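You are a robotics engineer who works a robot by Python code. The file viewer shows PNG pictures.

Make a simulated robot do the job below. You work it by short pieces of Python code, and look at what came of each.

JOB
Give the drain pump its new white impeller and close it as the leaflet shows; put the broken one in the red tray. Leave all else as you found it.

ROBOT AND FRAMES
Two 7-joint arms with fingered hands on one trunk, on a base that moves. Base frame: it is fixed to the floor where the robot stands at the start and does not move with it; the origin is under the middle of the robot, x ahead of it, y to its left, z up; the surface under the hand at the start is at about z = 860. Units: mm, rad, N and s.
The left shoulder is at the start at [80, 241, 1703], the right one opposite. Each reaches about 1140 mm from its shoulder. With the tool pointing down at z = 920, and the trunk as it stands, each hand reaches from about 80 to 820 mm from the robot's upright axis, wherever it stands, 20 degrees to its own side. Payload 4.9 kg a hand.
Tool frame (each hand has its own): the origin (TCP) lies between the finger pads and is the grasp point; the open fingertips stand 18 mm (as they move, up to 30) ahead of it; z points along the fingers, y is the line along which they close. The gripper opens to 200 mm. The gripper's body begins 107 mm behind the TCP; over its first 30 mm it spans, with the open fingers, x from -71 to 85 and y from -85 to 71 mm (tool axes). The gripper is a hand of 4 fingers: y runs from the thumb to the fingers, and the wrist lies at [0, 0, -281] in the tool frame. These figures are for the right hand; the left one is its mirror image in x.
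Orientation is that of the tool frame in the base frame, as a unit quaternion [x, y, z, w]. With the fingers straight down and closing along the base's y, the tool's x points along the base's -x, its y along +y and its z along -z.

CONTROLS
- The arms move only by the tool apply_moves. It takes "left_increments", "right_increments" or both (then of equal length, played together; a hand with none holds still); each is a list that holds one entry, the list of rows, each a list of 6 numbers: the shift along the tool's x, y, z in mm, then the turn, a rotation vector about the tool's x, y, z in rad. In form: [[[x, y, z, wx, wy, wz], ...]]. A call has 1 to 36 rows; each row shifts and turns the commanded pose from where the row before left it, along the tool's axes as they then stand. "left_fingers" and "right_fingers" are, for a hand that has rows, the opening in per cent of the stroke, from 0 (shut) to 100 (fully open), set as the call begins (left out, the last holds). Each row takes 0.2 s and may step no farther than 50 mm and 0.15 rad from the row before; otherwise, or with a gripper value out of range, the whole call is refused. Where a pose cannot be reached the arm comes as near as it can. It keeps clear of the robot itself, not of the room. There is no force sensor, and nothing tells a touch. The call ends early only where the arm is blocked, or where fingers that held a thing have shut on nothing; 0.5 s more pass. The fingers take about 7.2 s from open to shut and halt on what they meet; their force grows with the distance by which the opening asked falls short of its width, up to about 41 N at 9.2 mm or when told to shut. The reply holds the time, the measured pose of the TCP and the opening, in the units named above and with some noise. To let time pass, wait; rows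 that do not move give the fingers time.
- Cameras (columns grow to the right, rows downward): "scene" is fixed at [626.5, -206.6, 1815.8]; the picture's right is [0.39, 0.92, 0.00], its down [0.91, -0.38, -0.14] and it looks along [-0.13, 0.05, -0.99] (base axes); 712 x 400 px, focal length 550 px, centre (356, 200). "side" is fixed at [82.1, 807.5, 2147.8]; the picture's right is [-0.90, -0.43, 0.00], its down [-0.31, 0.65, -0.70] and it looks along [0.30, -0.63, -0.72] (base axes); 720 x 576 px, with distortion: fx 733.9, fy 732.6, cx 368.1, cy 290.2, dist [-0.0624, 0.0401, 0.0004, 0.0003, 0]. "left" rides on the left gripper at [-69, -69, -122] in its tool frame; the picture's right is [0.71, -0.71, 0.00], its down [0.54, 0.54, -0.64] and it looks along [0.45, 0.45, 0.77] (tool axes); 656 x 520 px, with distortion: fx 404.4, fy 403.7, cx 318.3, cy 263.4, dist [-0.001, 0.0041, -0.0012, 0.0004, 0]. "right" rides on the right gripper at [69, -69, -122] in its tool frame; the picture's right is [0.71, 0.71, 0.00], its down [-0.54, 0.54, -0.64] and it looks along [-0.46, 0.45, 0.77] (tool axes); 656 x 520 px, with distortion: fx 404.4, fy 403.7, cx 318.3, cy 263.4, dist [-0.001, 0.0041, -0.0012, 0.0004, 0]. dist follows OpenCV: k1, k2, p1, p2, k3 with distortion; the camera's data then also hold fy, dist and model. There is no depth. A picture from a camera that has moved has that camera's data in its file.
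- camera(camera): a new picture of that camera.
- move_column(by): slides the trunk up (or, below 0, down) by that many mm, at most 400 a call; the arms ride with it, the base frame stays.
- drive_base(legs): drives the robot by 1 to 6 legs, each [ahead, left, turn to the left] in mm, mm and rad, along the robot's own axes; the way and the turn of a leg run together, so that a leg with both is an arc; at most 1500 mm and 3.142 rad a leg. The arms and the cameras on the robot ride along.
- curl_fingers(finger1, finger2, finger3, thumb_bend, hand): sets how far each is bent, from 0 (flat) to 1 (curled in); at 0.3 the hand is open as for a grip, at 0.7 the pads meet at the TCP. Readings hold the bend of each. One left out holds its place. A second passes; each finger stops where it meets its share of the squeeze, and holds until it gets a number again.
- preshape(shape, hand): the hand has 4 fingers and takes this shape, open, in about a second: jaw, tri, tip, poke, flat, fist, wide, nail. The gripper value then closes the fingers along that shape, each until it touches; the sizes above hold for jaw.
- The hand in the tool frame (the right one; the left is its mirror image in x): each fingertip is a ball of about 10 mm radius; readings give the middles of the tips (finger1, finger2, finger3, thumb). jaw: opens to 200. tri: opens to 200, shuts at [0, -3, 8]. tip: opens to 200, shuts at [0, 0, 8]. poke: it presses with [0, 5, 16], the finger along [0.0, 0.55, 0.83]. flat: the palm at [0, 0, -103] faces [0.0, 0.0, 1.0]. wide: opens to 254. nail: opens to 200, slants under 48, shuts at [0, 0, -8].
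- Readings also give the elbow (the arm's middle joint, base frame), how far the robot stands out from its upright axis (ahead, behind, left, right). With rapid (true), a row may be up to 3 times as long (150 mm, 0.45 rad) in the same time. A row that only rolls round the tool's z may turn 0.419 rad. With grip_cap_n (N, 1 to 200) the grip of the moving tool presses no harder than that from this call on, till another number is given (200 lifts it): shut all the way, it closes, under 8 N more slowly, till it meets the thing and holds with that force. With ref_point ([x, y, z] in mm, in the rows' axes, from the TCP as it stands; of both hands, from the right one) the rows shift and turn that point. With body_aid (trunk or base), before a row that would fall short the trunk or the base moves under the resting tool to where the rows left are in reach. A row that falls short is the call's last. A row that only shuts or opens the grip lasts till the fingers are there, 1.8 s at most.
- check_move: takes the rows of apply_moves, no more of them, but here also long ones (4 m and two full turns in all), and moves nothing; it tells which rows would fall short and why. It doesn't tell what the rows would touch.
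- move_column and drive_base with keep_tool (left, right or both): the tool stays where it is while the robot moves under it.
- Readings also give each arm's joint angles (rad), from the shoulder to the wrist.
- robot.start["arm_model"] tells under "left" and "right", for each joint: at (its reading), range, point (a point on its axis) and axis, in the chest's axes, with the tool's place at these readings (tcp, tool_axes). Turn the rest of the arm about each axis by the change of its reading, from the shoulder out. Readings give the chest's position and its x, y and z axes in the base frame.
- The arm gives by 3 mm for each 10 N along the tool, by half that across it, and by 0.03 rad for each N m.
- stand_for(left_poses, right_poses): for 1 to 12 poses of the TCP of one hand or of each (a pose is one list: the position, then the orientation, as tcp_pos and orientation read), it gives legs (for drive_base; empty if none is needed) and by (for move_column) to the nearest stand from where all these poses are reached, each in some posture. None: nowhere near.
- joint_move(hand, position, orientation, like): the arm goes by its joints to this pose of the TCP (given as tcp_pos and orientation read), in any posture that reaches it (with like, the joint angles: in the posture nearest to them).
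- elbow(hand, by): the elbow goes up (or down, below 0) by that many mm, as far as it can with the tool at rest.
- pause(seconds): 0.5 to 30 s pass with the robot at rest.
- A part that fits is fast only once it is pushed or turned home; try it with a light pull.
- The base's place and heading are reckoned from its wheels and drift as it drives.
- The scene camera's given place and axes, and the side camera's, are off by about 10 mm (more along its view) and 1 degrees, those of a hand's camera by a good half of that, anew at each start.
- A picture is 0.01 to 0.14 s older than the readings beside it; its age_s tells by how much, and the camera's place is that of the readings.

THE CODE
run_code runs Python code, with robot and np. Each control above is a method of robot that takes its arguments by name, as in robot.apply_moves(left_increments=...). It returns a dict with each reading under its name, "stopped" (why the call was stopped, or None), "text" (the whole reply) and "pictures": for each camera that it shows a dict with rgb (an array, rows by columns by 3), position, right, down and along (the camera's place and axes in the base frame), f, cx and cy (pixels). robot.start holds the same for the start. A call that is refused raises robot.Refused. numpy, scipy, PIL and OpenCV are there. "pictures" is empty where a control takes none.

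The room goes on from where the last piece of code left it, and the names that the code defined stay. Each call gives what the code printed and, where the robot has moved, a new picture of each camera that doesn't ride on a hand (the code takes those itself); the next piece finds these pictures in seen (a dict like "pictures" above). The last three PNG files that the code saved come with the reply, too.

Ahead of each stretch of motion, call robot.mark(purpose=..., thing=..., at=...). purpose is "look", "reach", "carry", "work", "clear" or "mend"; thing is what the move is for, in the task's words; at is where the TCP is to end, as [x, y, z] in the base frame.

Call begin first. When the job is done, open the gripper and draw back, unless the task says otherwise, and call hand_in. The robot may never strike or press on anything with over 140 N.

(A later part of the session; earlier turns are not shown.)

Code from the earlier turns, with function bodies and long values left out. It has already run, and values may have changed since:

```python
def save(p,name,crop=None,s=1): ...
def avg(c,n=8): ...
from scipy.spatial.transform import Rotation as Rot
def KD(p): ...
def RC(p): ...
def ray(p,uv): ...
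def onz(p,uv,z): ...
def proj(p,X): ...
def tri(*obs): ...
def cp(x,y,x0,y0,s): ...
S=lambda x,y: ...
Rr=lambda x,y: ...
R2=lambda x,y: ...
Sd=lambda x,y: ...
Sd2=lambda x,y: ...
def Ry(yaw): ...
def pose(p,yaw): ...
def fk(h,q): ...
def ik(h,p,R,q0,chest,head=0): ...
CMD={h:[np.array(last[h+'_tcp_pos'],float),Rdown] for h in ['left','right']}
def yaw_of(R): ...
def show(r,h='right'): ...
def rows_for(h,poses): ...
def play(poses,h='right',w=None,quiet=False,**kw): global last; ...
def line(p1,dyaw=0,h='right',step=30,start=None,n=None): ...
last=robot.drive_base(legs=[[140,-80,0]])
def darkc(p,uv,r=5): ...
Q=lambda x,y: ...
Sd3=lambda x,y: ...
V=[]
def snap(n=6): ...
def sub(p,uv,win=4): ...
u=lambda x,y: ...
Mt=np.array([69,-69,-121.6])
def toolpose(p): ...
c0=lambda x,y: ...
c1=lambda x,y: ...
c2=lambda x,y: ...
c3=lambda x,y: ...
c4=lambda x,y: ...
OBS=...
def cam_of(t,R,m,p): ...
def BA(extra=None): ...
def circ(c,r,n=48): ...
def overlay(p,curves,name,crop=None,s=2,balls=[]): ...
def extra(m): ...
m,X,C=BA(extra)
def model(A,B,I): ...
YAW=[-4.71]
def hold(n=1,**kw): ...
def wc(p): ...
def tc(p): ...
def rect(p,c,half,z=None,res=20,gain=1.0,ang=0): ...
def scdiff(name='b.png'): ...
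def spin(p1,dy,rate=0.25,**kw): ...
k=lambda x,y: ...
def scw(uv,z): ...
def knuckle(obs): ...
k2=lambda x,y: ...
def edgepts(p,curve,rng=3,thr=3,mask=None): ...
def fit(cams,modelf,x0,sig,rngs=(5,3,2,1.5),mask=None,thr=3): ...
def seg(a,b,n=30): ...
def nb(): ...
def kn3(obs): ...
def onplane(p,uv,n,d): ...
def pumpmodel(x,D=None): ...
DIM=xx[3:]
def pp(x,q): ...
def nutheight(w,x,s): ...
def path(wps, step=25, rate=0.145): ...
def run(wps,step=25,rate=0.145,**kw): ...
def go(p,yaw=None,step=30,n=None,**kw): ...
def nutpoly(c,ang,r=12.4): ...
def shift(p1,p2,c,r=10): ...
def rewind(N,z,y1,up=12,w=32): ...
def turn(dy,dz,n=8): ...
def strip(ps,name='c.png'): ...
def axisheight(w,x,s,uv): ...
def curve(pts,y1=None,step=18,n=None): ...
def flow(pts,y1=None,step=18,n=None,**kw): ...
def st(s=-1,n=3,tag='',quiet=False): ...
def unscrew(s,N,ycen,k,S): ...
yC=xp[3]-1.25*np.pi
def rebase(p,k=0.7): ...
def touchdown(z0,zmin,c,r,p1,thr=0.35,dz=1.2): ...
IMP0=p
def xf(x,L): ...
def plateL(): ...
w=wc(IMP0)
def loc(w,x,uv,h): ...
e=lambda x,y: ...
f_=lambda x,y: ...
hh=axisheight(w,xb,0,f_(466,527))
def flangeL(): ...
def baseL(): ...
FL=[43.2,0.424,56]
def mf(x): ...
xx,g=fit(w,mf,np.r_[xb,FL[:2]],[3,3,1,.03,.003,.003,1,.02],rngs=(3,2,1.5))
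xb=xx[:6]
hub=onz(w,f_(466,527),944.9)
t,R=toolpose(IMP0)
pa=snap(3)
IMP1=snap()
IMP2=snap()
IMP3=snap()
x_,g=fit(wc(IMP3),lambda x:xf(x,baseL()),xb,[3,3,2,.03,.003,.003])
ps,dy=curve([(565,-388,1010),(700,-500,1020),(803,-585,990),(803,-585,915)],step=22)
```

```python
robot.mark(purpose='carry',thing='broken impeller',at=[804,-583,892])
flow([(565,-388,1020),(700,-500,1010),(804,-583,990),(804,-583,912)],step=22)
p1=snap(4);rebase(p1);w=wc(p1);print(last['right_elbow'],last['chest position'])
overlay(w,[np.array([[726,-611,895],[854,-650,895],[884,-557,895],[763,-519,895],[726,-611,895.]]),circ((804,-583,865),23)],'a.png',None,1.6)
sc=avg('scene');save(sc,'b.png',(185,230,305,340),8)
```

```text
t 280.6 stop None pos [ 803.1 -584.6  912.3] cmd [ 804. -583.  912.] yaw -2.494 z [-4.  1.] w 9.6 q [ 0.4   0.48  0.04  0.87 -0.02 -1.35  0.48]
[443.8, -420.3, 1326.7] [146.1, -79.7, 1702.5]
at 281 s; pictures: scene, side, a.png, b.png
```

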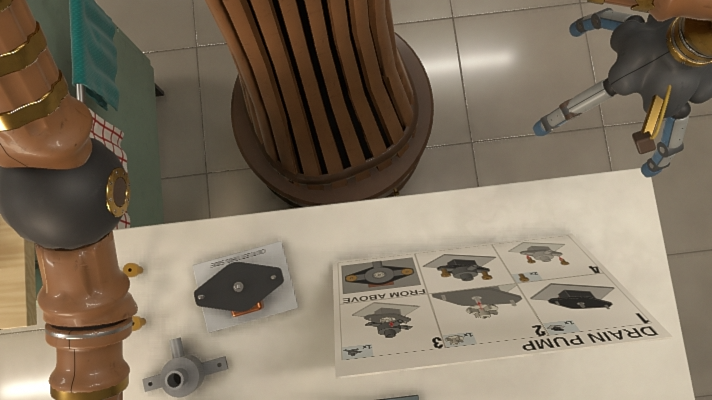

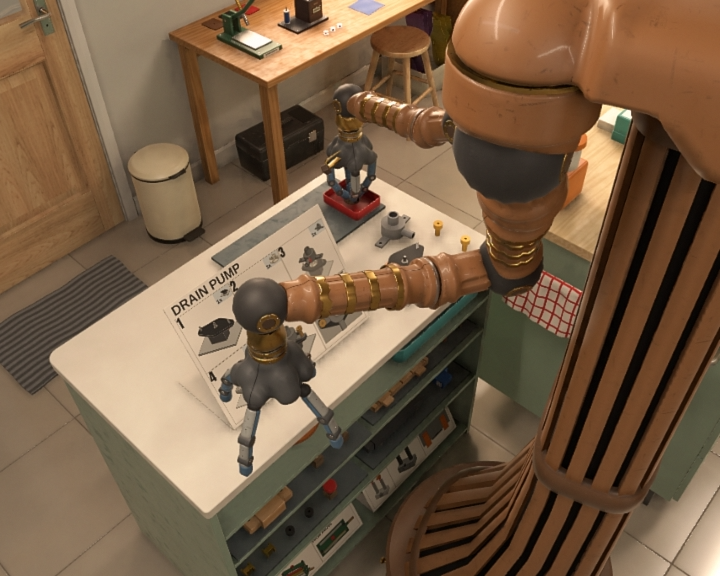

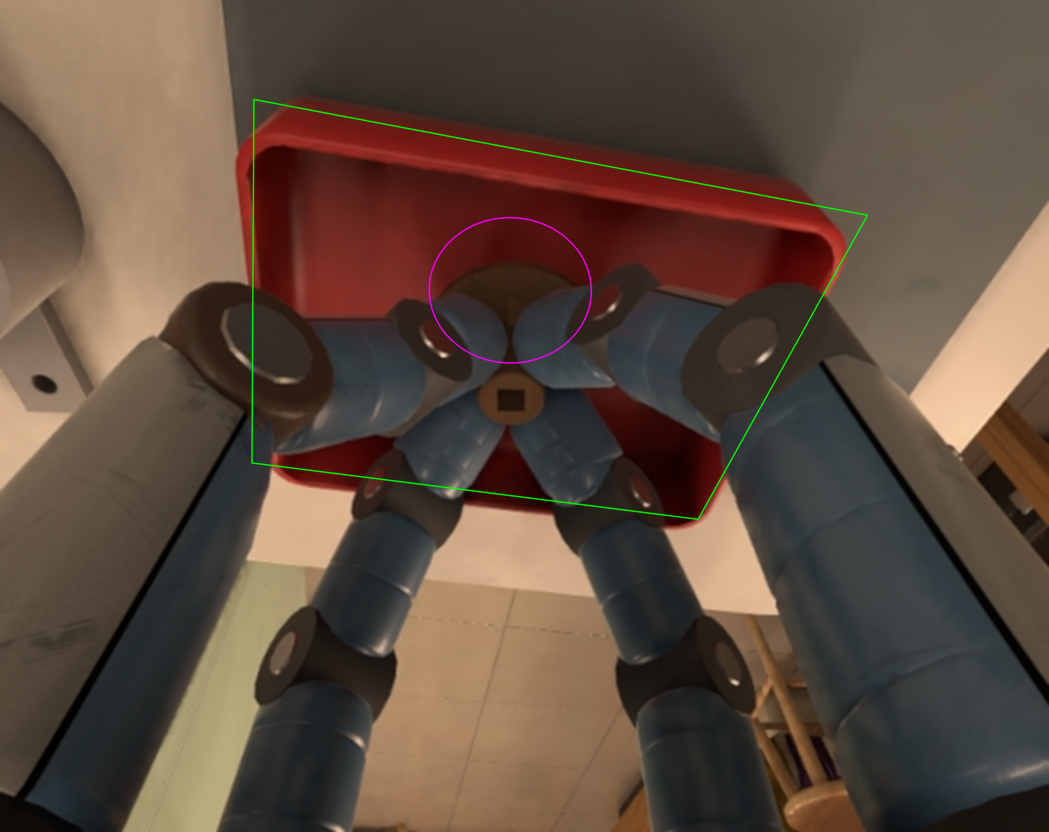

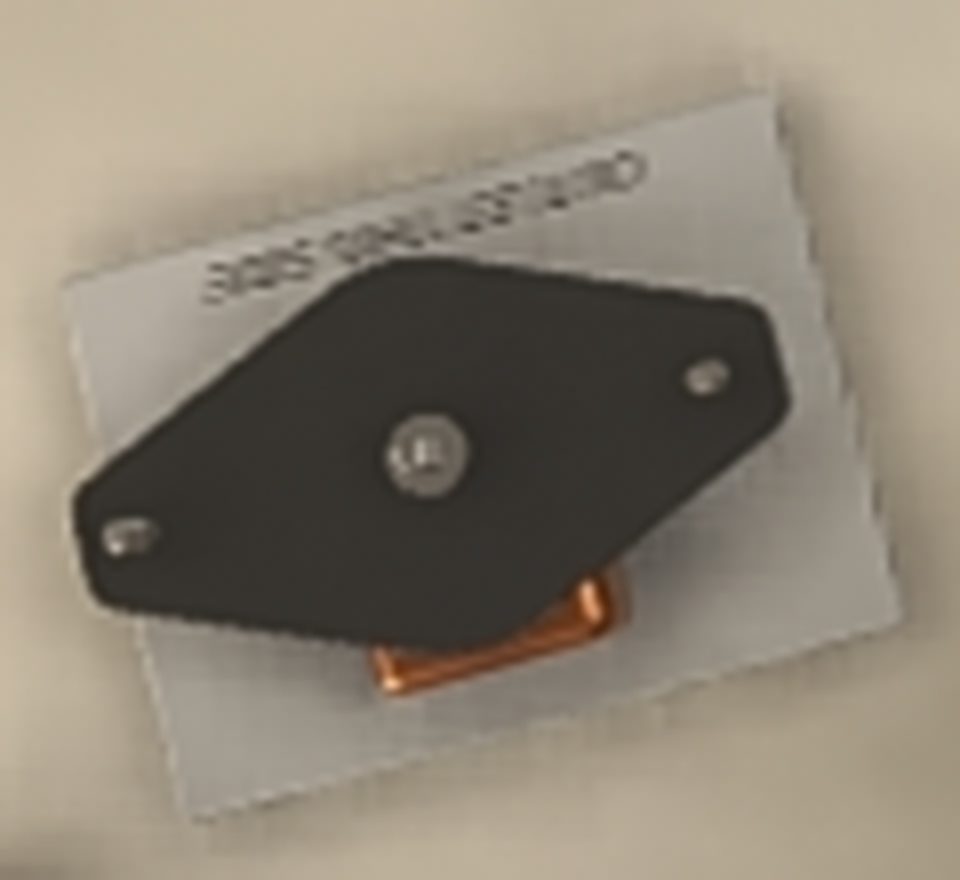

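```python
go((802.5,-587,903),n=2,quiet=True)
p2=touchdown(894.5,887,(318,250),14,p1,dz=1.5)
robot.mark(purpose='clear',thing='broken impeller',at=[802.5,-587,935])
hold(w=27)
go((802.5,-587,935),step=12);p=snap(3);rebase(p);save(p,'a.png',None,1.4)
# new impeller from earlier views
cand=[v for v in V if abs(v['tcp'][2]-986.4)<0.2 and abs(v['tcp'][0]-573.4)<0.2];pv=wc(cand[0])
h1=darkc(pv,u(571,649),4);print(h1);NI=tri((pv,h1),(C[0],OBS['imp'][0]),(C['p0'],OBS['imp']['p0']));print(NI)
def impL(full=True):
    L=[circ((0,0,0),7.8,32),circ((0,0,-22.5),23.2,72)]
    for i in range(4):
        R=Rot.from_euler('z',i*np.pi/2)
        L+=[R.apply(seg((9,1.2,-11),(21.5,1.2,-11),10)),R.apply(seg((9,-1.2,-11),(21.5,-1.2,-11),10)),R.apply(seg((3.1,-2.3,0),(3.1,2.3,0),6))]
    return L
z_=NI[0][2]-11;vs=[onz(C[0],cp(*a,220,305,14),z_) for a in [(275,425),(645,415),(700,645),(325,660)]];print(np.array(vs))
print(np.arctan2(*(vs[2]-vs[0])[[1,0]]),np.arctan2(*(vs[3]-vs[1])[[1,0]]))
```

```text
t 283.0 stop None pos [ 803.2 -587.4  898. ] cmd [ 802.5 -587.   894.5] yaw -2.494 z [-3.  1.] w 10.2 q [ 0.41  0.5   0.05  0.8  -0.02 -1.3   0.48]
894.5 (array([0.38, 1.12]), 0.992) [ 803.63 -587.78  897.71]
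t 284.5 stop None pos [ 802.2 -586.5  895.5] cmd [ 802.5 -587.   894.5] yaw -2.494 z [-4.  1.] w 28.2 q [ 0.41  0.5   0.05  0.79 -0.02 -1.3   0.48]
t 285.8 stop None pos [ 802.3 -585.5  935.9] cmd [ 802.5 -587.   935. ] yaw -2.494 z [-3.  1.] w 26.7 q [ 0.4   0.46  0.05  0.97 -0.02 -1.43  0.48]
[356.49 405.41]
(array([ 827.05, -394.57,  892.31]), [0.5, 0.2, 0.5])
[[ 827.51 -415.91  881.31]
 [ 804.63 -395.47  881.31]
 [ 824.03 -372.47  881.31]
 [ 848.74 -393.57  881.31]]
1.650850841925129 0.042965297183252454
at 286 s; pictures: scene, side, a.png
```

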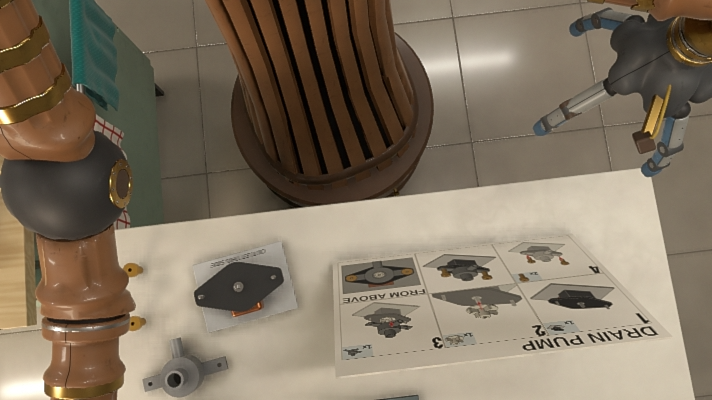

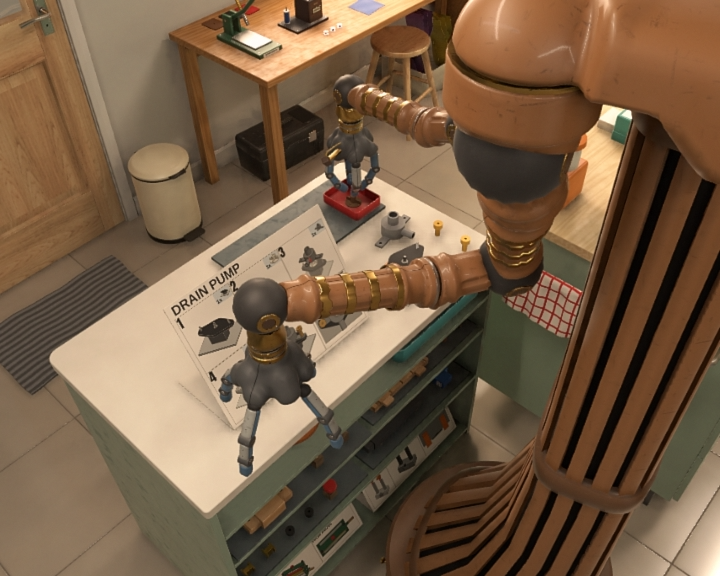

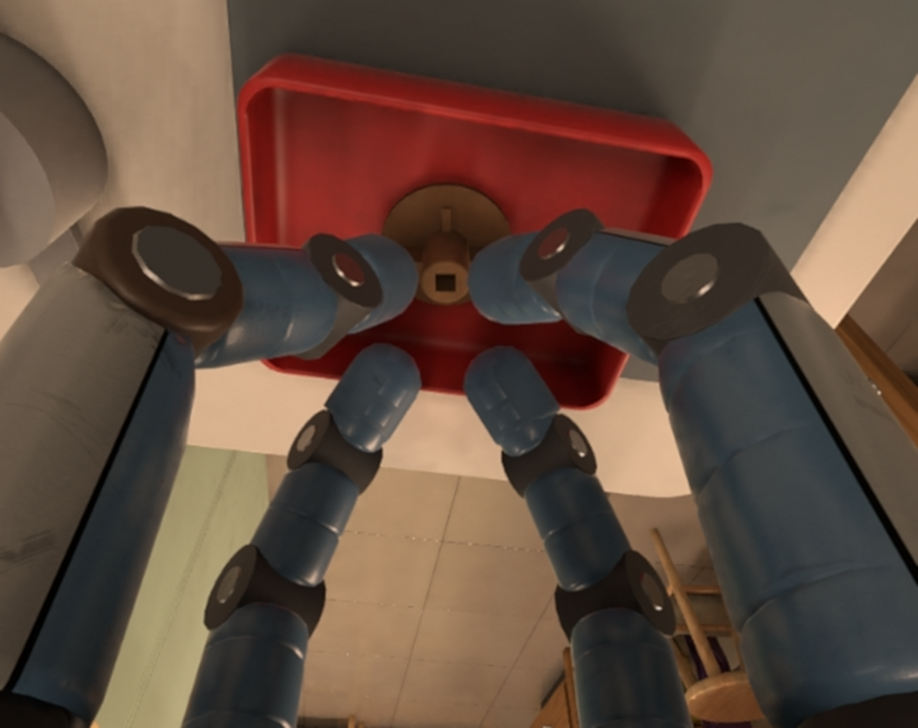

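```python
robot.mark(purpose='reach',thing='new white impeller',at=[827,-394.6,893])
flow([(808,-540,955),(825,-410,960),(827,-394.6,925)],1.63-1.25*np.pi,step=22,w=32)
p=snap(8);rebase(p);w=wc(p);NI0=p
xi,g=fit(w,lambda x:xf(x,impL()),[827,-394.6,892.3,1.63,0,0],[3,3,1.5,.06,.004,.004],rngs=(5,3,2,1.5));print(xi[:3],xi[3:]*1000,g,toolpose(p)[0])
overlay(w,xf(xi,impL()),'a.png',(250,115,390,255),7);save(p,'b.png',None,1.4)
```

```text
t 288.3 stop None pos [ 826.3 -394.2  925.8] cmd [ 827.  -394.6  925. ] yaw -2.297 z [-0. -4.] w 30.4 q [ 0.17  0.38 -0.08  1.07  0.03 -1.44  0.63]
[ 827.13 -396.12  892.97] [1646.62    4.78   -0.72] 0.7727272727272727 [ 826.97 -394.62  925.48]
at 288 s; pictures: scene, side, a.png, b.png
```

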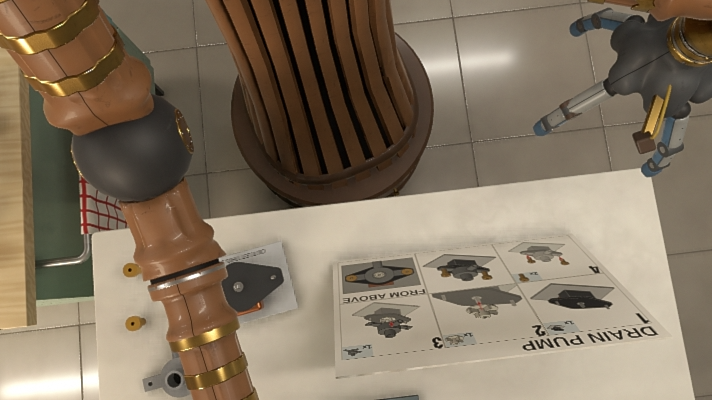

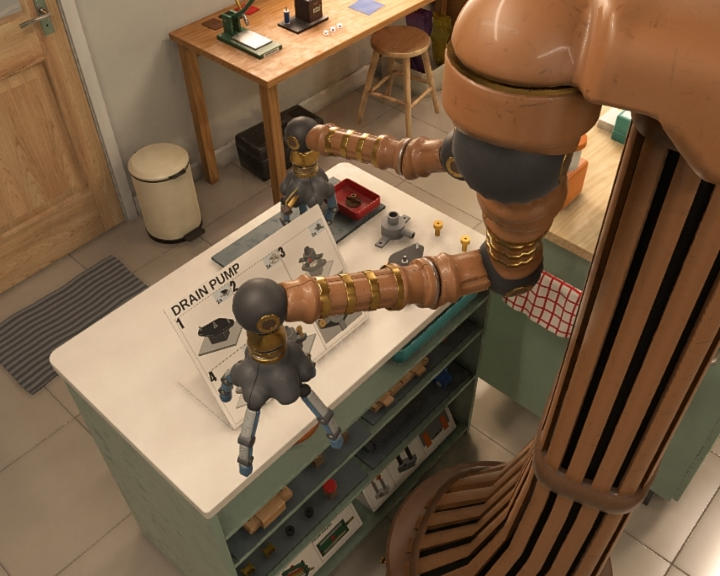

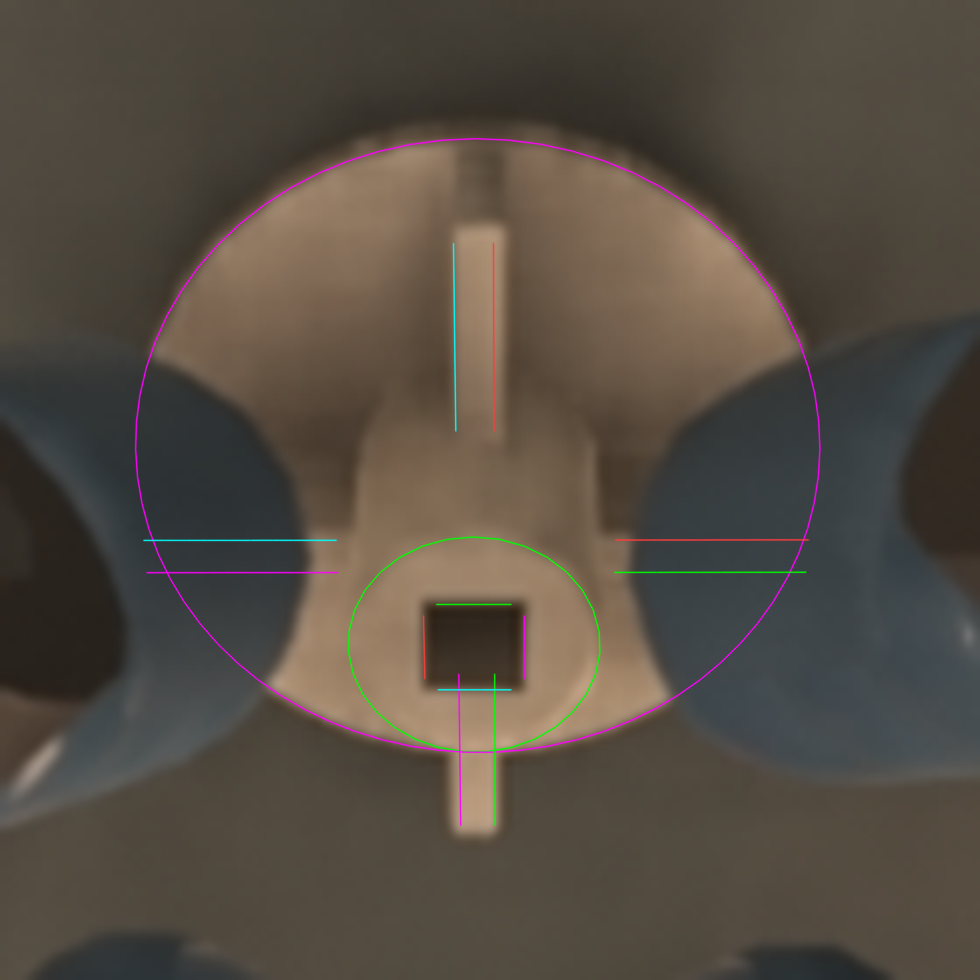

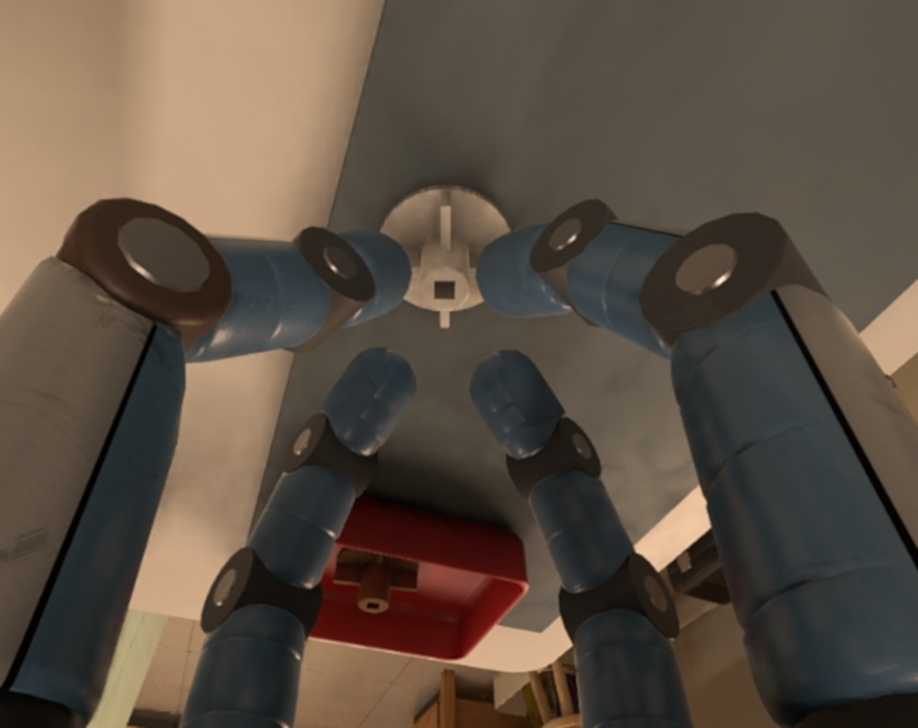

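```python
def impL():
    L=[circ((0,0,0),7.8,32),circ((0,0,-22.5),23.1,72)]
    for i in range(4):
        R=Rot.from_euler('z',i*np.pi/2)
        L+=[R.apply(seg((9,1.5,-11),(21.5,1.5,-11),10)),R.apply(seg((9,-1.5,-11),(21.5,-1.5,-11),10)),R.apply(seg((3.15,-2.3,0),(3.15,2.3,0),6)),R.apply(seg((22.6,-1,-11),(22.6,1,-11),4))]
    return L
xi,g=fit(w,lambda x:xf(x,impL()),xi*[1,1,1,1,0,0],[3,3,1.5,.06,.004,.004],rngs=(3,2,1.5));print(xi[:3],xi[3:]*1000,g)
go((*xi[:2],893.2),xi[3]-1.25*np.pi,step=7)
pa=snap(4);print(darkc(pa,(317,249),13))
hold(w=0,grip_cap_n=12);NI1=snap(4);print(NI1['tips'].ravel())
robot.mark(purpose='carry',thing='new white impeller',at=[565,-388,945])
go((*xi[:2],915),step=7);NI2=snap(6)
save(np.clip(1.2*np.hstack([p['rgb'][140:300,245:390] for p in (pa,NI1,NI2)]),0,255),'a.png',s=3.5)
```

```text
[ 827.11 -395.85  893.34] [1630.72    2.88   -3.56] 0.8378378378378378
t 289.7 stop None pos [ 825.9 -395.7  891.9] cmd [ 827.11 -395.85  893.2 ] yaw -2.298 z [ 2. -4.] w 30.4 q [ 0.17  0.4  -0.08  0.95  0.03 -1.35  0.62]
[319.97 250.35]
t 291.2 stop None pos [ 825.7 -395.7  892.2] cmd [ 827.11 -395.85  893.2 ] yaw -2.298 z [ 2. -4.] w 11.3 q [ 0.17  0.4  -0.08  0.95  0.03 -1.35  0.62]
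[ 17.3  -0.2   7.9   0.3  14.6   8.1 -14.    0.    7.7  -0.7 -14.8   6.9]
t 292.5 stop None pos [ 824.7 -396.5  914. ] cmd [ 827.11 -395.85  915.  ] yaw -2.298 z [ 2. -4.] w 11.3 q [ 0.17  0.38 -0.08  1.04  0.03 -1.41  0.62]
at 292 s; pictures: scene, side, a.png
```

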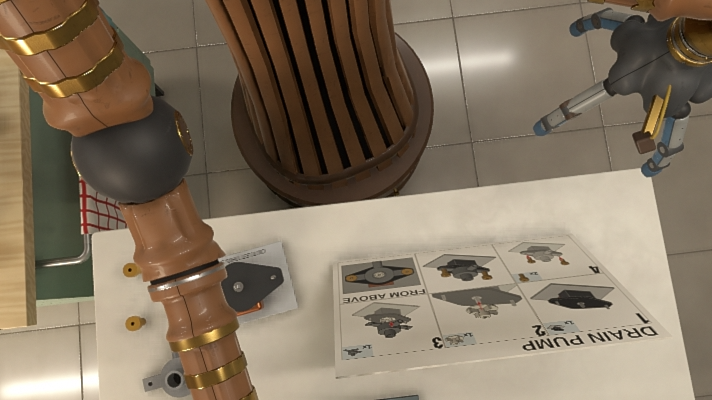

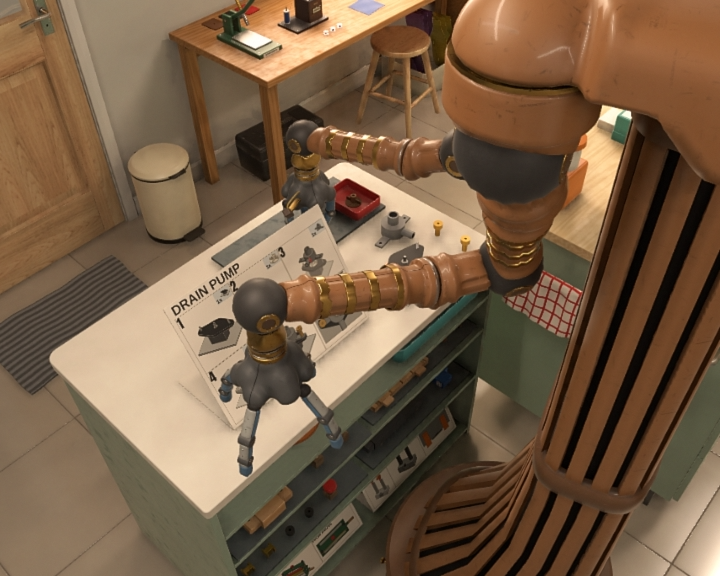

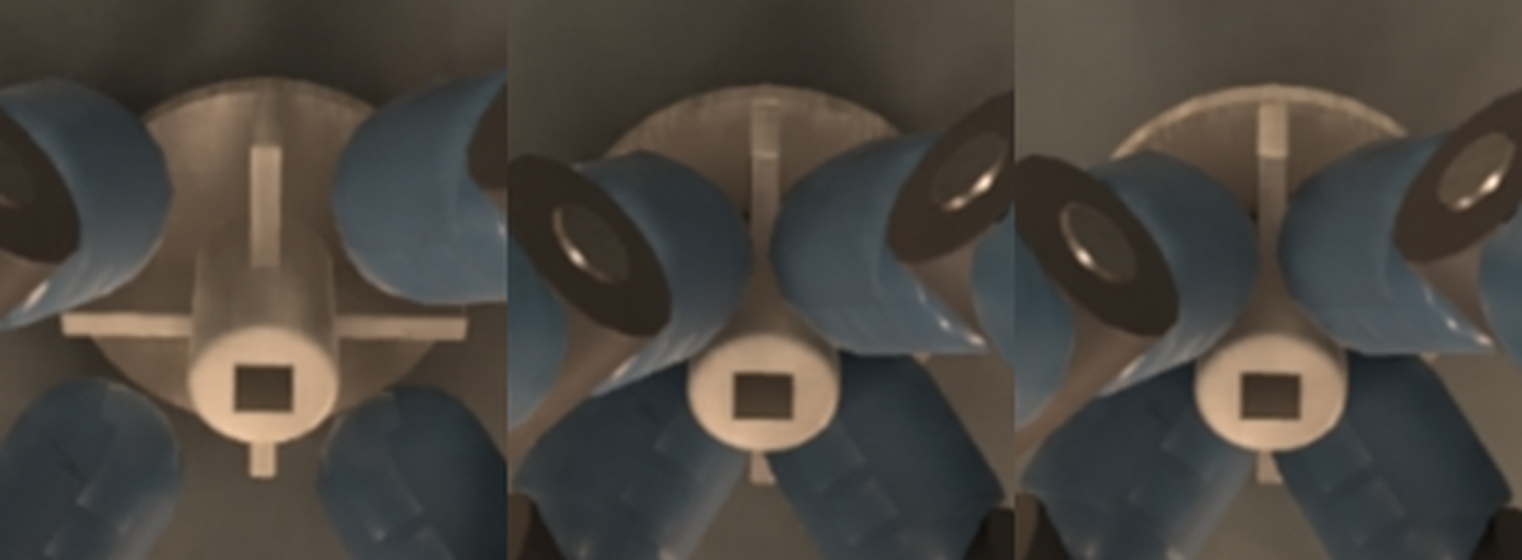

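```python
rebase(NI2)
edge=seg((588,-232,860),(724,-276,1131),60)
def leafclear(ps): 
    return min(np.linalg.norm(edge-(a+R.apply(Mt)),axis=1).min() for a,R in ps),min(np.linalg.norm(edge-(a+[0,0,130]),axis=1).min() for a,R in ps)
pts=[(825,-480,985),(640,-500,1000),(565,-388.3,1005),(565,-388.3,976)]
ps,dy=curve(pts,yC,22);print(leafclear(ps))
assert leafclear(ps)[0]>50
flow(pts,yC,step=22)
p=snap(8);NI3=p
def heldimp():
    a=np.linspace(-0.75,0.75,24);b=np.linspace(0.9,2*np.pi-0.9,30)
    L=[np.c_[23.1*np.cos(a),23.1*np.sin(a),0*a-25.3],np.c_[7.9*np.cos(b),7.9*np.sin(b),0*b]]
    for i in range(4):
        R=Rot.from_euler('z',i*np.pi/2);L.append(R.apply(seg((3.15,-2.3,0),(3.15,2.3,0),10)))
    for t in (-1.5,1.5): L+=[seg((13,t,-11),(21.5,t,-11),10),seg((22.6,t,-12),(22.6,t,-21),10),seg((-19,t,-11),(-22,t,-11),5)]
    L+=[seg((-22.6,-1,-11),(-22.6,1,-11),4),seg((22.6,-1,-11),(22.6,1,-11),4)]
    return L
def relimp(p,L=None):
    w=wc(p);t,R=toolpose(p);L=L or heldimp()
    x_,g=fit(w,lambda x:xf(x,baseL()),xb,[3,3,2,.03,.005,.005]);
    hc=onz(w,darkc(p,(318,251),13),t[2]+0.5)
    xi_,g2=fit(w,lambda x:xf(x,L),[*hc,YAW[0]+1.25*np.pi,0,0],[2,2,1.0,.05,.02,.02],rngs=(4,2,1.5))
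    Rb=Rot.from_rotvec([x_[4],x_[5],0])*Rot.from_euler('z',x_[3])
    bot=Rb.inv().apply(pp(xi_,(0,0,-25.3))-x_[:3]);top=Rb.inv().apply(xi_[:3]-x_[:3])
    print('base',x_[:3],x_[3:]*1000,'%.2f'%g,'imp-tcp',xi_[:3]-t,xi_[3:]*1000,'%.2f'%g2,'\n  bottom in base',bot,'top',top,'dyaw %.3f'%(xi_[3]-x_[3]));return x_,xi_,bot,Rb
x_,xi_,bot,Rb=relimp(p);overlay(wc(p),xf(x_,baseL())+xf(xi_,heldimp()),'a.png',(200,0,440,310),4)
for q in (IMP1,IMP2,IMP3): relimp(q,heldimp()[:6])
```

```text
(np.float64(88.59611733777), np.float64(180.71310553608564))
t 296.1 stop None pos [ 565.8 -388.2  977.5] cmd [ 565.  -388.3  976. ] yaw -2.494 z [-4. -1.] w 11.4 q [ 0.26 -0.24 -0.05  1.91 -0.02 -1.68  0.71]
base [ 565.25 -388.73  859.68] [1436.24    7.26   -6.6 ] 0.78 imp-tcp [ 0.39 -1.01  0.15] [1440.35   14.21   -2.97] 0.93 
  bottom in base [ 0.64 -1.39 92.65] top [  0.47  -1.51 117.95] dyaw 0.004
base [ 565.06 -389.39  859.49] [1435.28    6.32   -6.1 ] 0.82 imp-tcp [ 0.53 -2.16 -3.03] [1438.25   25.71   -3.46] 0.82 
  bottom in base [-1.08 -0.38 57.7 ] top [-1.56 -0.51 82.99] dyaw 0.003
base [ 564.59 -388.33  859.65] [1434.      5.78   -5.34] 0.79 imp-tcp [ 0.46 -2.18 -3.22] [1439.28   33.22   -0.72] 0.83 
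  bottom in base [-1.06 -0.34 60.21] top [-1.73 -0.55 85.5 ] dyaw 0.005
base [ 564.81 -388.45  860.61] [1435.14    6.32   -7.16] 0.77 imp-tcp [ 0.81 -2.2  -3.07] [1446.46   11.35   -7.38] 0.80 
  bottom in base [-2.87 -2.29 83.74] top [ -3.    -2.3  109.04] dyaw 0.011
at 296 s; pictures: scene, side, a.png
```

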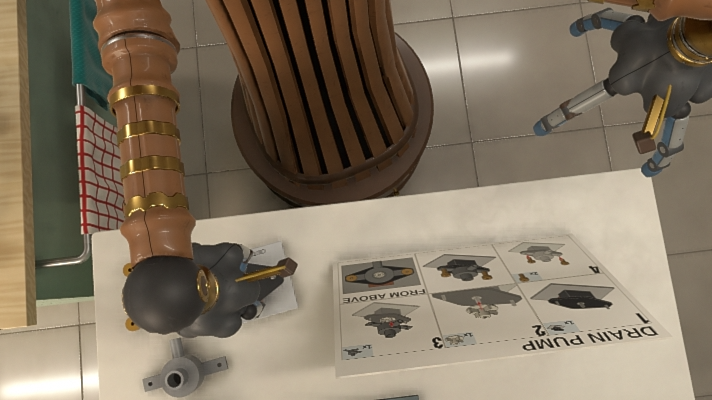

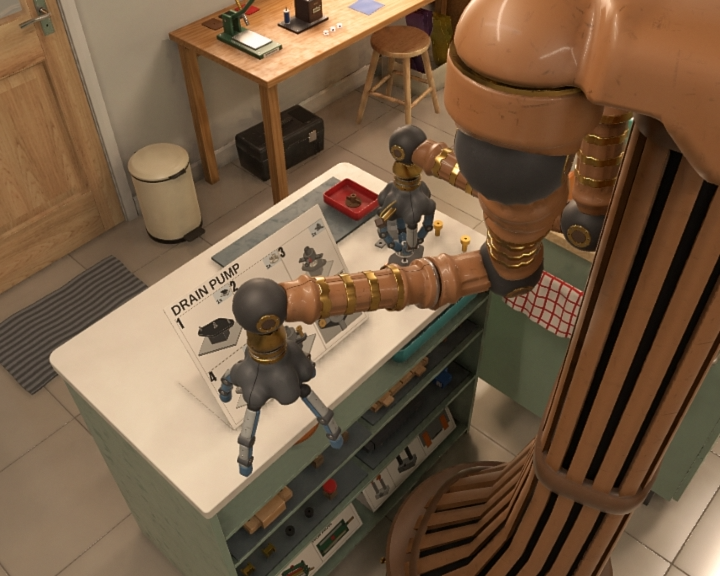

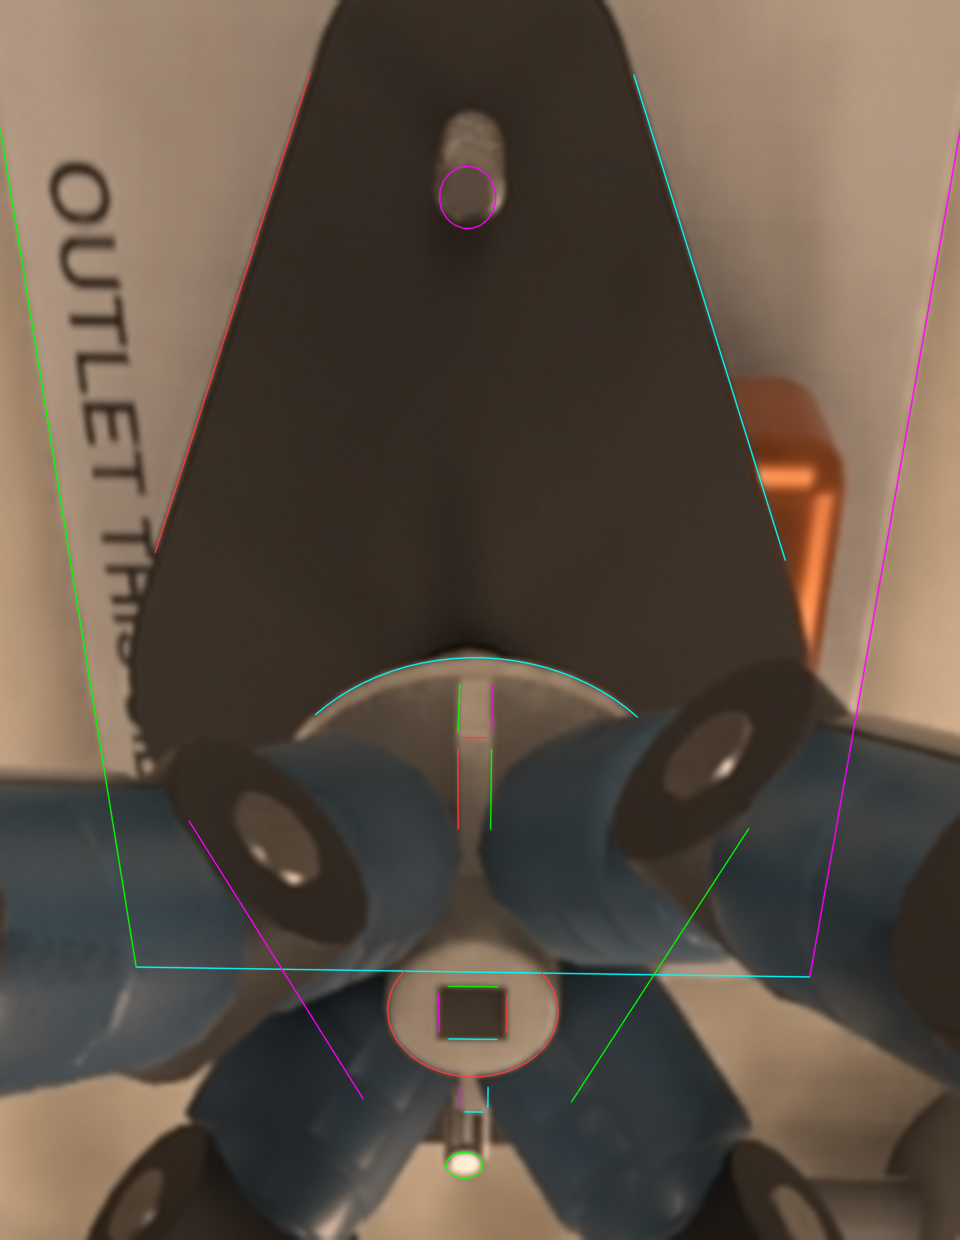

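```python
for c in [(300,215),(335,215),(295,275),(340,275),(318,250),(318,168)]: print(c,shift(IMP1,NI3,c,11),shift(IMP3,NI3,c,11))
for c in [(272,212),(378,188),(232,303),(400,305)]: print('hub',c,shift(IMP1,NI3,c,11))
x1,_=fit(wc(IMP1),lambda x:xf(x,baseL()),xb,[3,3,2,.03,.005,.005]);h=darkc(IMP1,(318,250),13);hh=axisheight(wc(IMP1),x1,0,h);t,R=toolpose(IMP1)
print(h,hh,'old top in tool',R.T@(onz(wc(IMP1),h,x1[2]+hh[0])-t),darkc(NI3,(318,252),13))
t,R=toolpose(NI3);print('new top in tool',R.T@(xi_[:3]-t))
xq,g=fit(wc(pa),lambda x:xf(x,impL()),xi,[3,3,3,.06,.004,.004]);print(xq[:3]-toolpose(pa)[0],g)
print(IMP1['tips'].mean(0),NI1['tips'].mean(0),NI3['tips'].mean(0))
```

```text
(300, 215) (array([-2.38, -0.38]), 0.925) (array([-2.88, -0.38]), 0.958)
(335, 215) (array([ 0.75, -0.12]), 0.925) (array([ 0.25, -1.  ]), 0.954)
(295, 275) (array([-0.75,  0.62]), 0.898) (array([-1.25,  0.5 ]), 0.918)
(340, 275) (array([-6.,  6.]), 0.248) (array([-6.  ,  4.75]), 0.266)
(318, 250) (array([-1.  ,  2.62]), 0.977) (array([-1.75,  2.75]), 0.977)
(318, 168) (array([-2.5 , -0.25]), 0.829) (array([-2.38,  0.25]), 0.783)
hub (272, 212) (array([-3.38, -2.12]), 0.824)
hub (378, 188) (array([-1.38, -0.62]), 0.868)
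hub (232, 303) (array([ 1.25, -0.88]), 0.99)
hub (400, 305) (array([-0.38, -2.5 ]), 0.843)
[318.53 249.92] (np.float64(84.96262955172949), array([0.51])) old top in tool [0.21 0.95 1.05] [317.6  252.62]
new top in tool [-0.3   1.04 -0.15]
[ 1.33 -0.3  -0.68] 0.8695652173913043
[0.6  0.1  7.58] [ 0.73 -0.1   7.65] [ 1.08 -0.02  8.03]
at 296 s; pictures: none, as the robot has not moved
```

```python
BI=np.array([0.25,0.45,0])
def nudge(Rb,err,dz,n=None,step=3,**kw):
    d=Rb.apply([-err[0],-err[1],0]);d[2]=dz;return go(CMD['right'][0]+d,n=n,step=step,**kw)
nudge(Rb,bot+BI,79.5-bot[2])
p=snap(6);x_,xi_,bot,Rb=relimp(p);print(bot+BI)
```

```text
t 297.4 stop None pos [ 562.5 -387.9  964.4] cmd [ 563.95 -389.05  962.85] yaw -2.494 z [-4. -1.] w 11.4 q [ 0.26 -0.24 -0.05  1.88 -0.01 -1.64  0.71]
base [ 565.32 -387.88  859.68] [1435.47    4.85   -7.03] 0.79 imp-tcp [ 0.39 -1.17  0.02] [1439.35   18.77   -3.41] 0.91 
  bottom in base [-0.96  0.52 79.71] top [ -1.3    0.38 105.  ] dyaw 0.004
[-0.71  0.97 79.71]
at 297 s; pictures: scene, side
```

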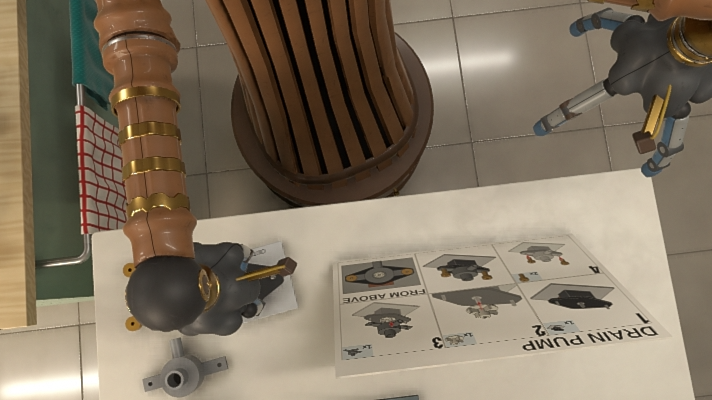

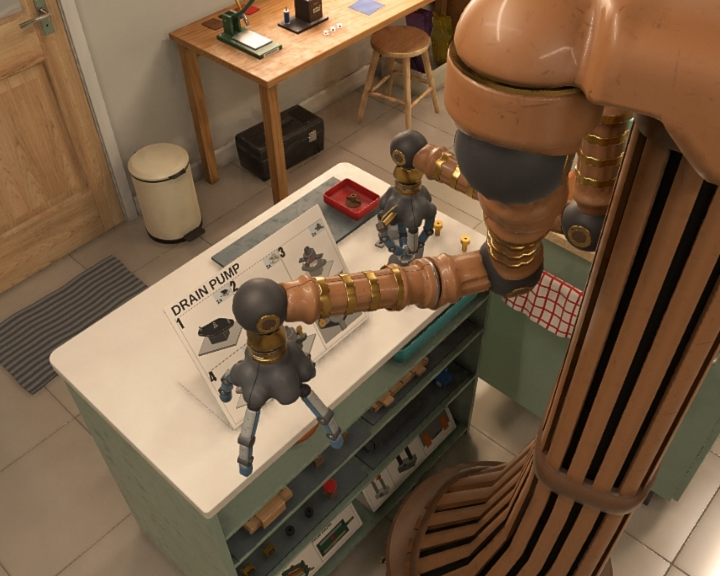

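```python
print(last['chest position'])
nudge(Rb,0.6*(bot+BI),-2.0,n=3)
p=snap(4);x_,xi_,bot,Rb=relimp(p);print(bot+BI,last['chest position'])
```

```text
[144.2, -80.3, 1702.5]
t 298.6 stop None pos [ 564.9 -387.   961.9] cmd [ 564.58 -388.71  960.85] yaw -2.494 z [-4. -1.] w 11.3 q [ 0.26 -0.24 -0.05  1.87 -0.01 -1.64  0.71]
base [ 565.46 -387.6   859.47] [1434.68    6.2    -6.  ] 0.76 imp-tcp [ 0.59 -1.24  0.29] [1437.77   21.85   10.4 ] 0.86 
  bottom in base [-0.39 -0.36 77.22] top [ -0.72  -0.83 102.51] dyaw 0.003
[-0.14  0.09 77.22] [144.2, -80.2, 1702.5]
at 299 s; pictures: scene, side
```

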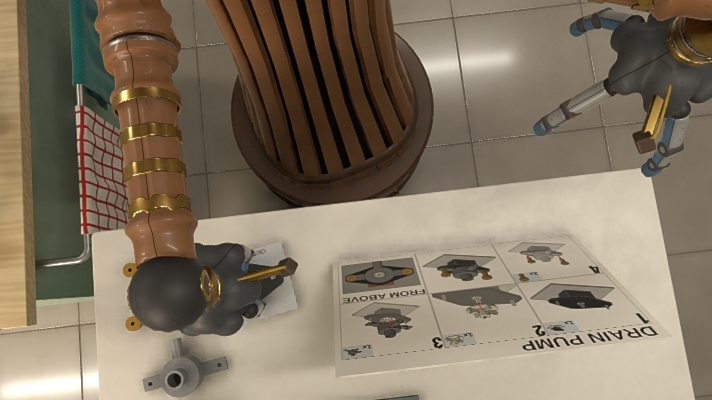

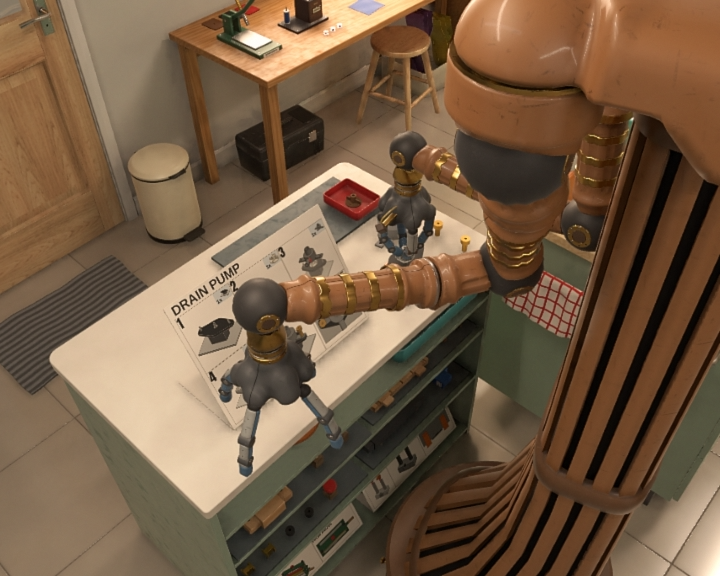

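```python
robot.mark(purpose='work',thing='new white impeller',at=[565,-388.5,944])
b0_=bot[2]
nudge(Rb,(0,0),-4.0,n=4)
p=snap(4);x_,xi_,bot,Rb=relimp(p);print(bot+BI,darkc(p,(318,252),13))
if b0_-bot[2]>2.8:
    nudge(Rb,0.5*(bot+BI),62-bot[2],step=2)
    p=snap(4);x_,xi_,bot,Rb=relimp(p);print(bot+BI,darkc(p,(318,252),13))
save(np.clip(1.3*np.hstack([p['rgb'][0:400,200:440] for p in (IMP1,p)]),0,255),'a.png',s=2.5)
```

```text
t 299.6 stop None pos [ 564.  -389.2  957.9] cmd [ 564.58 -388.71  956.85] yaw -2.494 z [-4. -1.] w 11.3 q [ 0.26 -0.24 -0.05  1.86 -0.01 -1.63  0.71]
base [ 565.36 -388.87  860.04] [1435.46    6.31   -5.94] 0.80 imp-tcp [ 0.6  -1.28  0.5 ] [1438.76   31.34   10.74] 0.84 
  bottom in base [-0.93 -0.66 73.79] top [-1.5  -1.17 99.08] dyaw 0.003
[-0.68 -0.21 73.79] [318.38 253.61]
t 301.1 stop None pos [ 564.2 -388.6  946.5] cmd [ 564.52 -388.36  945.06] yaw -2.494 z [-4.  1.] w 11.4 q [ 0.26 -0.24 -0.05  1.83 -0.01 -1.6   0.71]
base [ 565.12 -387.98  860.35] [1435.71    6.09   -6.78] 0.79 imp-tcp [ 0.46 -1.23  0.49] [1437.03   29.99    8.47] 0.81 
  bottom in base [-0.5  -0.17 60.85] top [-1.05 -0.64 86.14] dyaw 0.001
[-0.25  0.28 60.85] [317.86 253.56]
at 301 s; pictures: scene, side, a.png
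```

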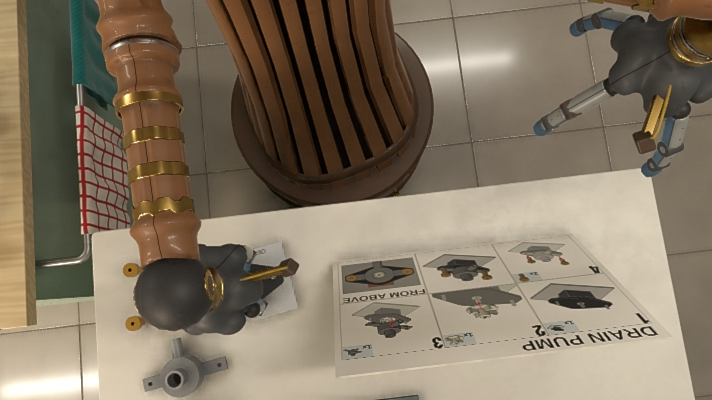

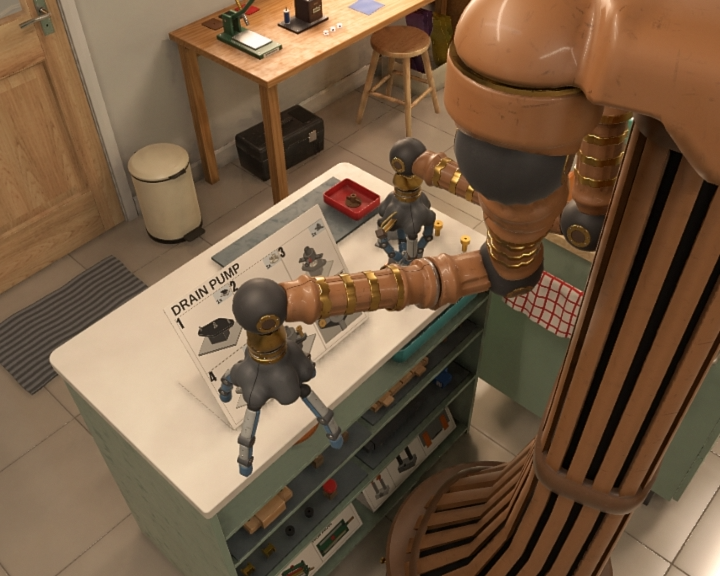

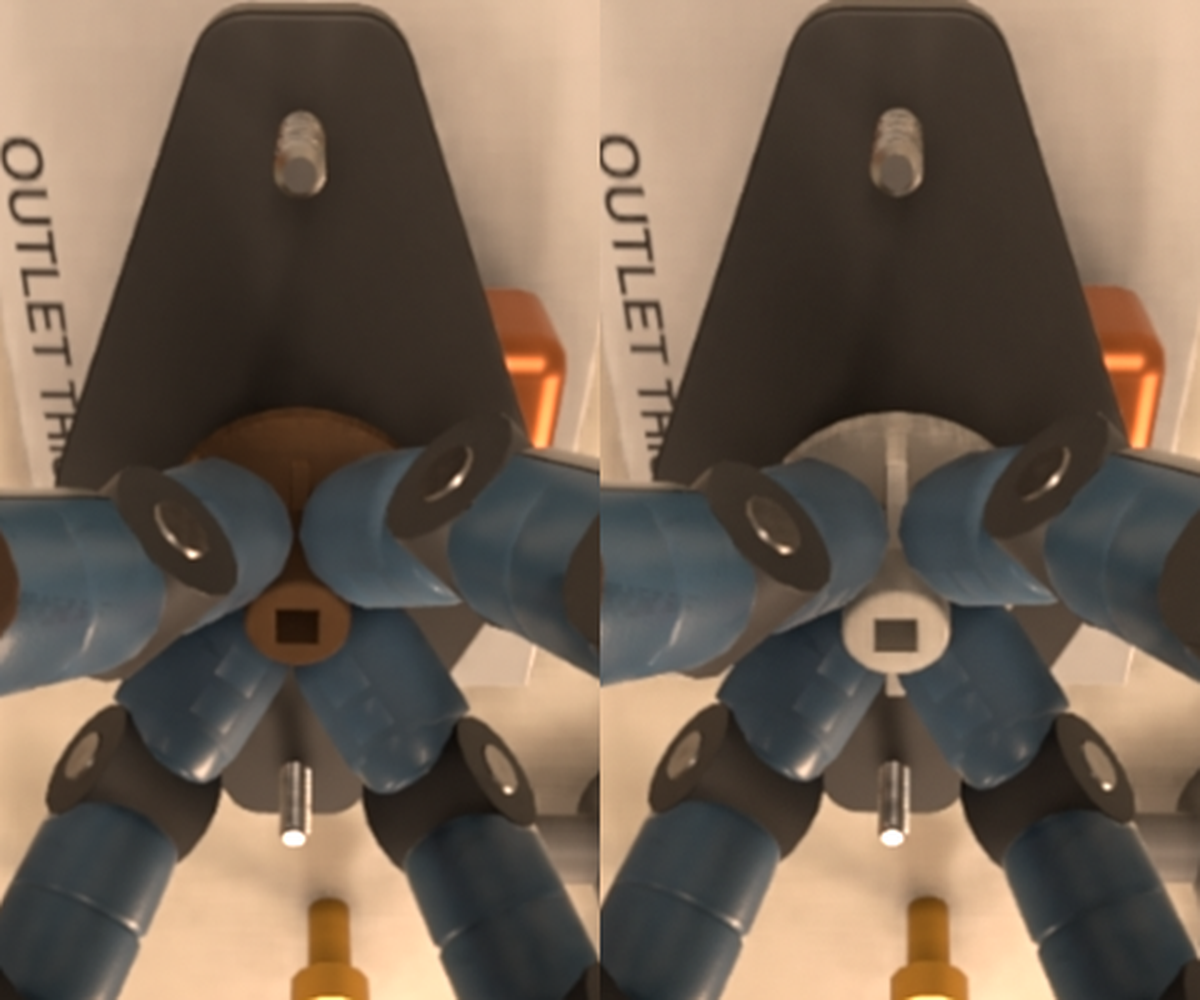

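```python
def imph(tag=''):
    p=snap(4);w=wc(p);x1,_=fit(w,lambda x:xf(x,baseL()),xb,[3,3,2,.03,.005,.005]);h=darkc(p,proj(w,pp(x1,(0,0,86)))[0],13);hh=axisheight(w,x1,0,h)
    print(tag,'h %.2f'%hh[0],hh[1],'pix',h,'tcp-base z %.2f'%(toolpose(p)[0][2]-x1[2]),'cmd',CMD['right'][0][2],p['tips'].ravel());return hh[0]
h=imph()
nudge(Rb,(0,0),-(h-84.96)-4.5,n=6)
h=imph('pressed')
```

```text
h 87.27 [0.57] pix [317.85 253.56] tcp-base z 85.69 cmd 945.0638928548708 [ 17.3  -0.2   7.9   0.3  14.6   8.1 -14.    0.    7.7  -1.  -15.2   7.8]
t 302.5 stop None pos [ 563.5 -389.8  942.6] cmd [ 564.52 -388.36  938.26] yaw -2.494 z [-3. -3.] w 11.4 q [ 0.26 -0.24 -0.05  1.82 -0.01 -1.59  0.71]
pressed h 84.62 [0.55] pix [317.52 254.37] tcp-base z 82.50 cmd 938.2568782440496 [ 17.3  -0.2   7.9   0.3  14.6   8.1 -14.    0.    7.7  -1.  -15.2   7.8]
at 303 s; pictures: scene, side
```

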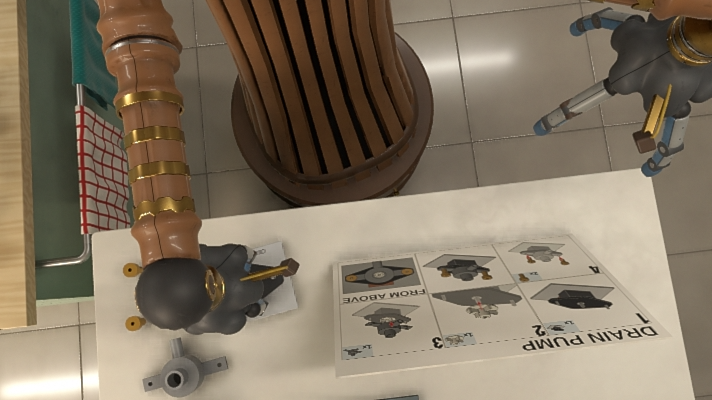

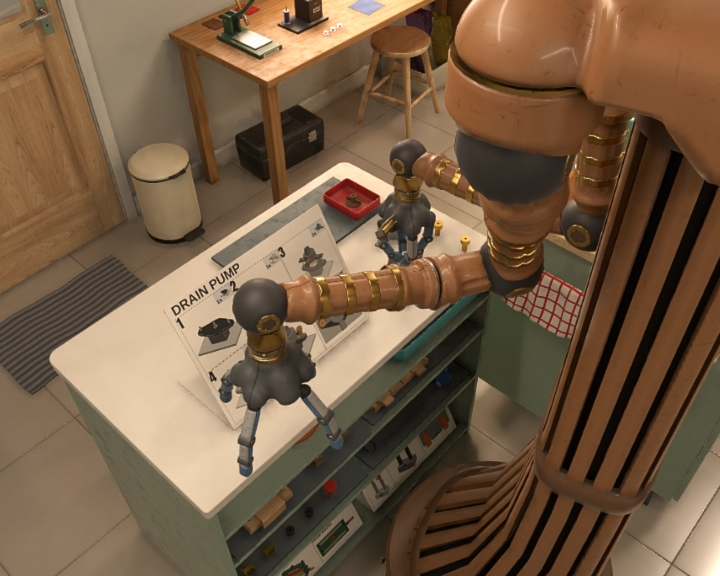

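```python
go((*CMD['right'][0][:2],943.6),n=5)
h=imph('pull')
```

```text
t 304.0 stop None pos [ 564.  -387.7  944.9] cmd [ 564.52 -388.36  943.6 ] yaw -2.494 z [-4. -1.] w 11.4 q [ 0.26 -0.24 -0.05  1.83 -0.01 -1.6   0.71]
pull h 86.66 [0.32] pix [317.69 253.45] tcp-base z 85.13 cmd 943.6 [ 17.3  -0.2   7.9   0.3  14.6   8.1 -14.    0.    7.7  -1.  -15.2   7.8]
at 304 s; pictures: scene, side
```

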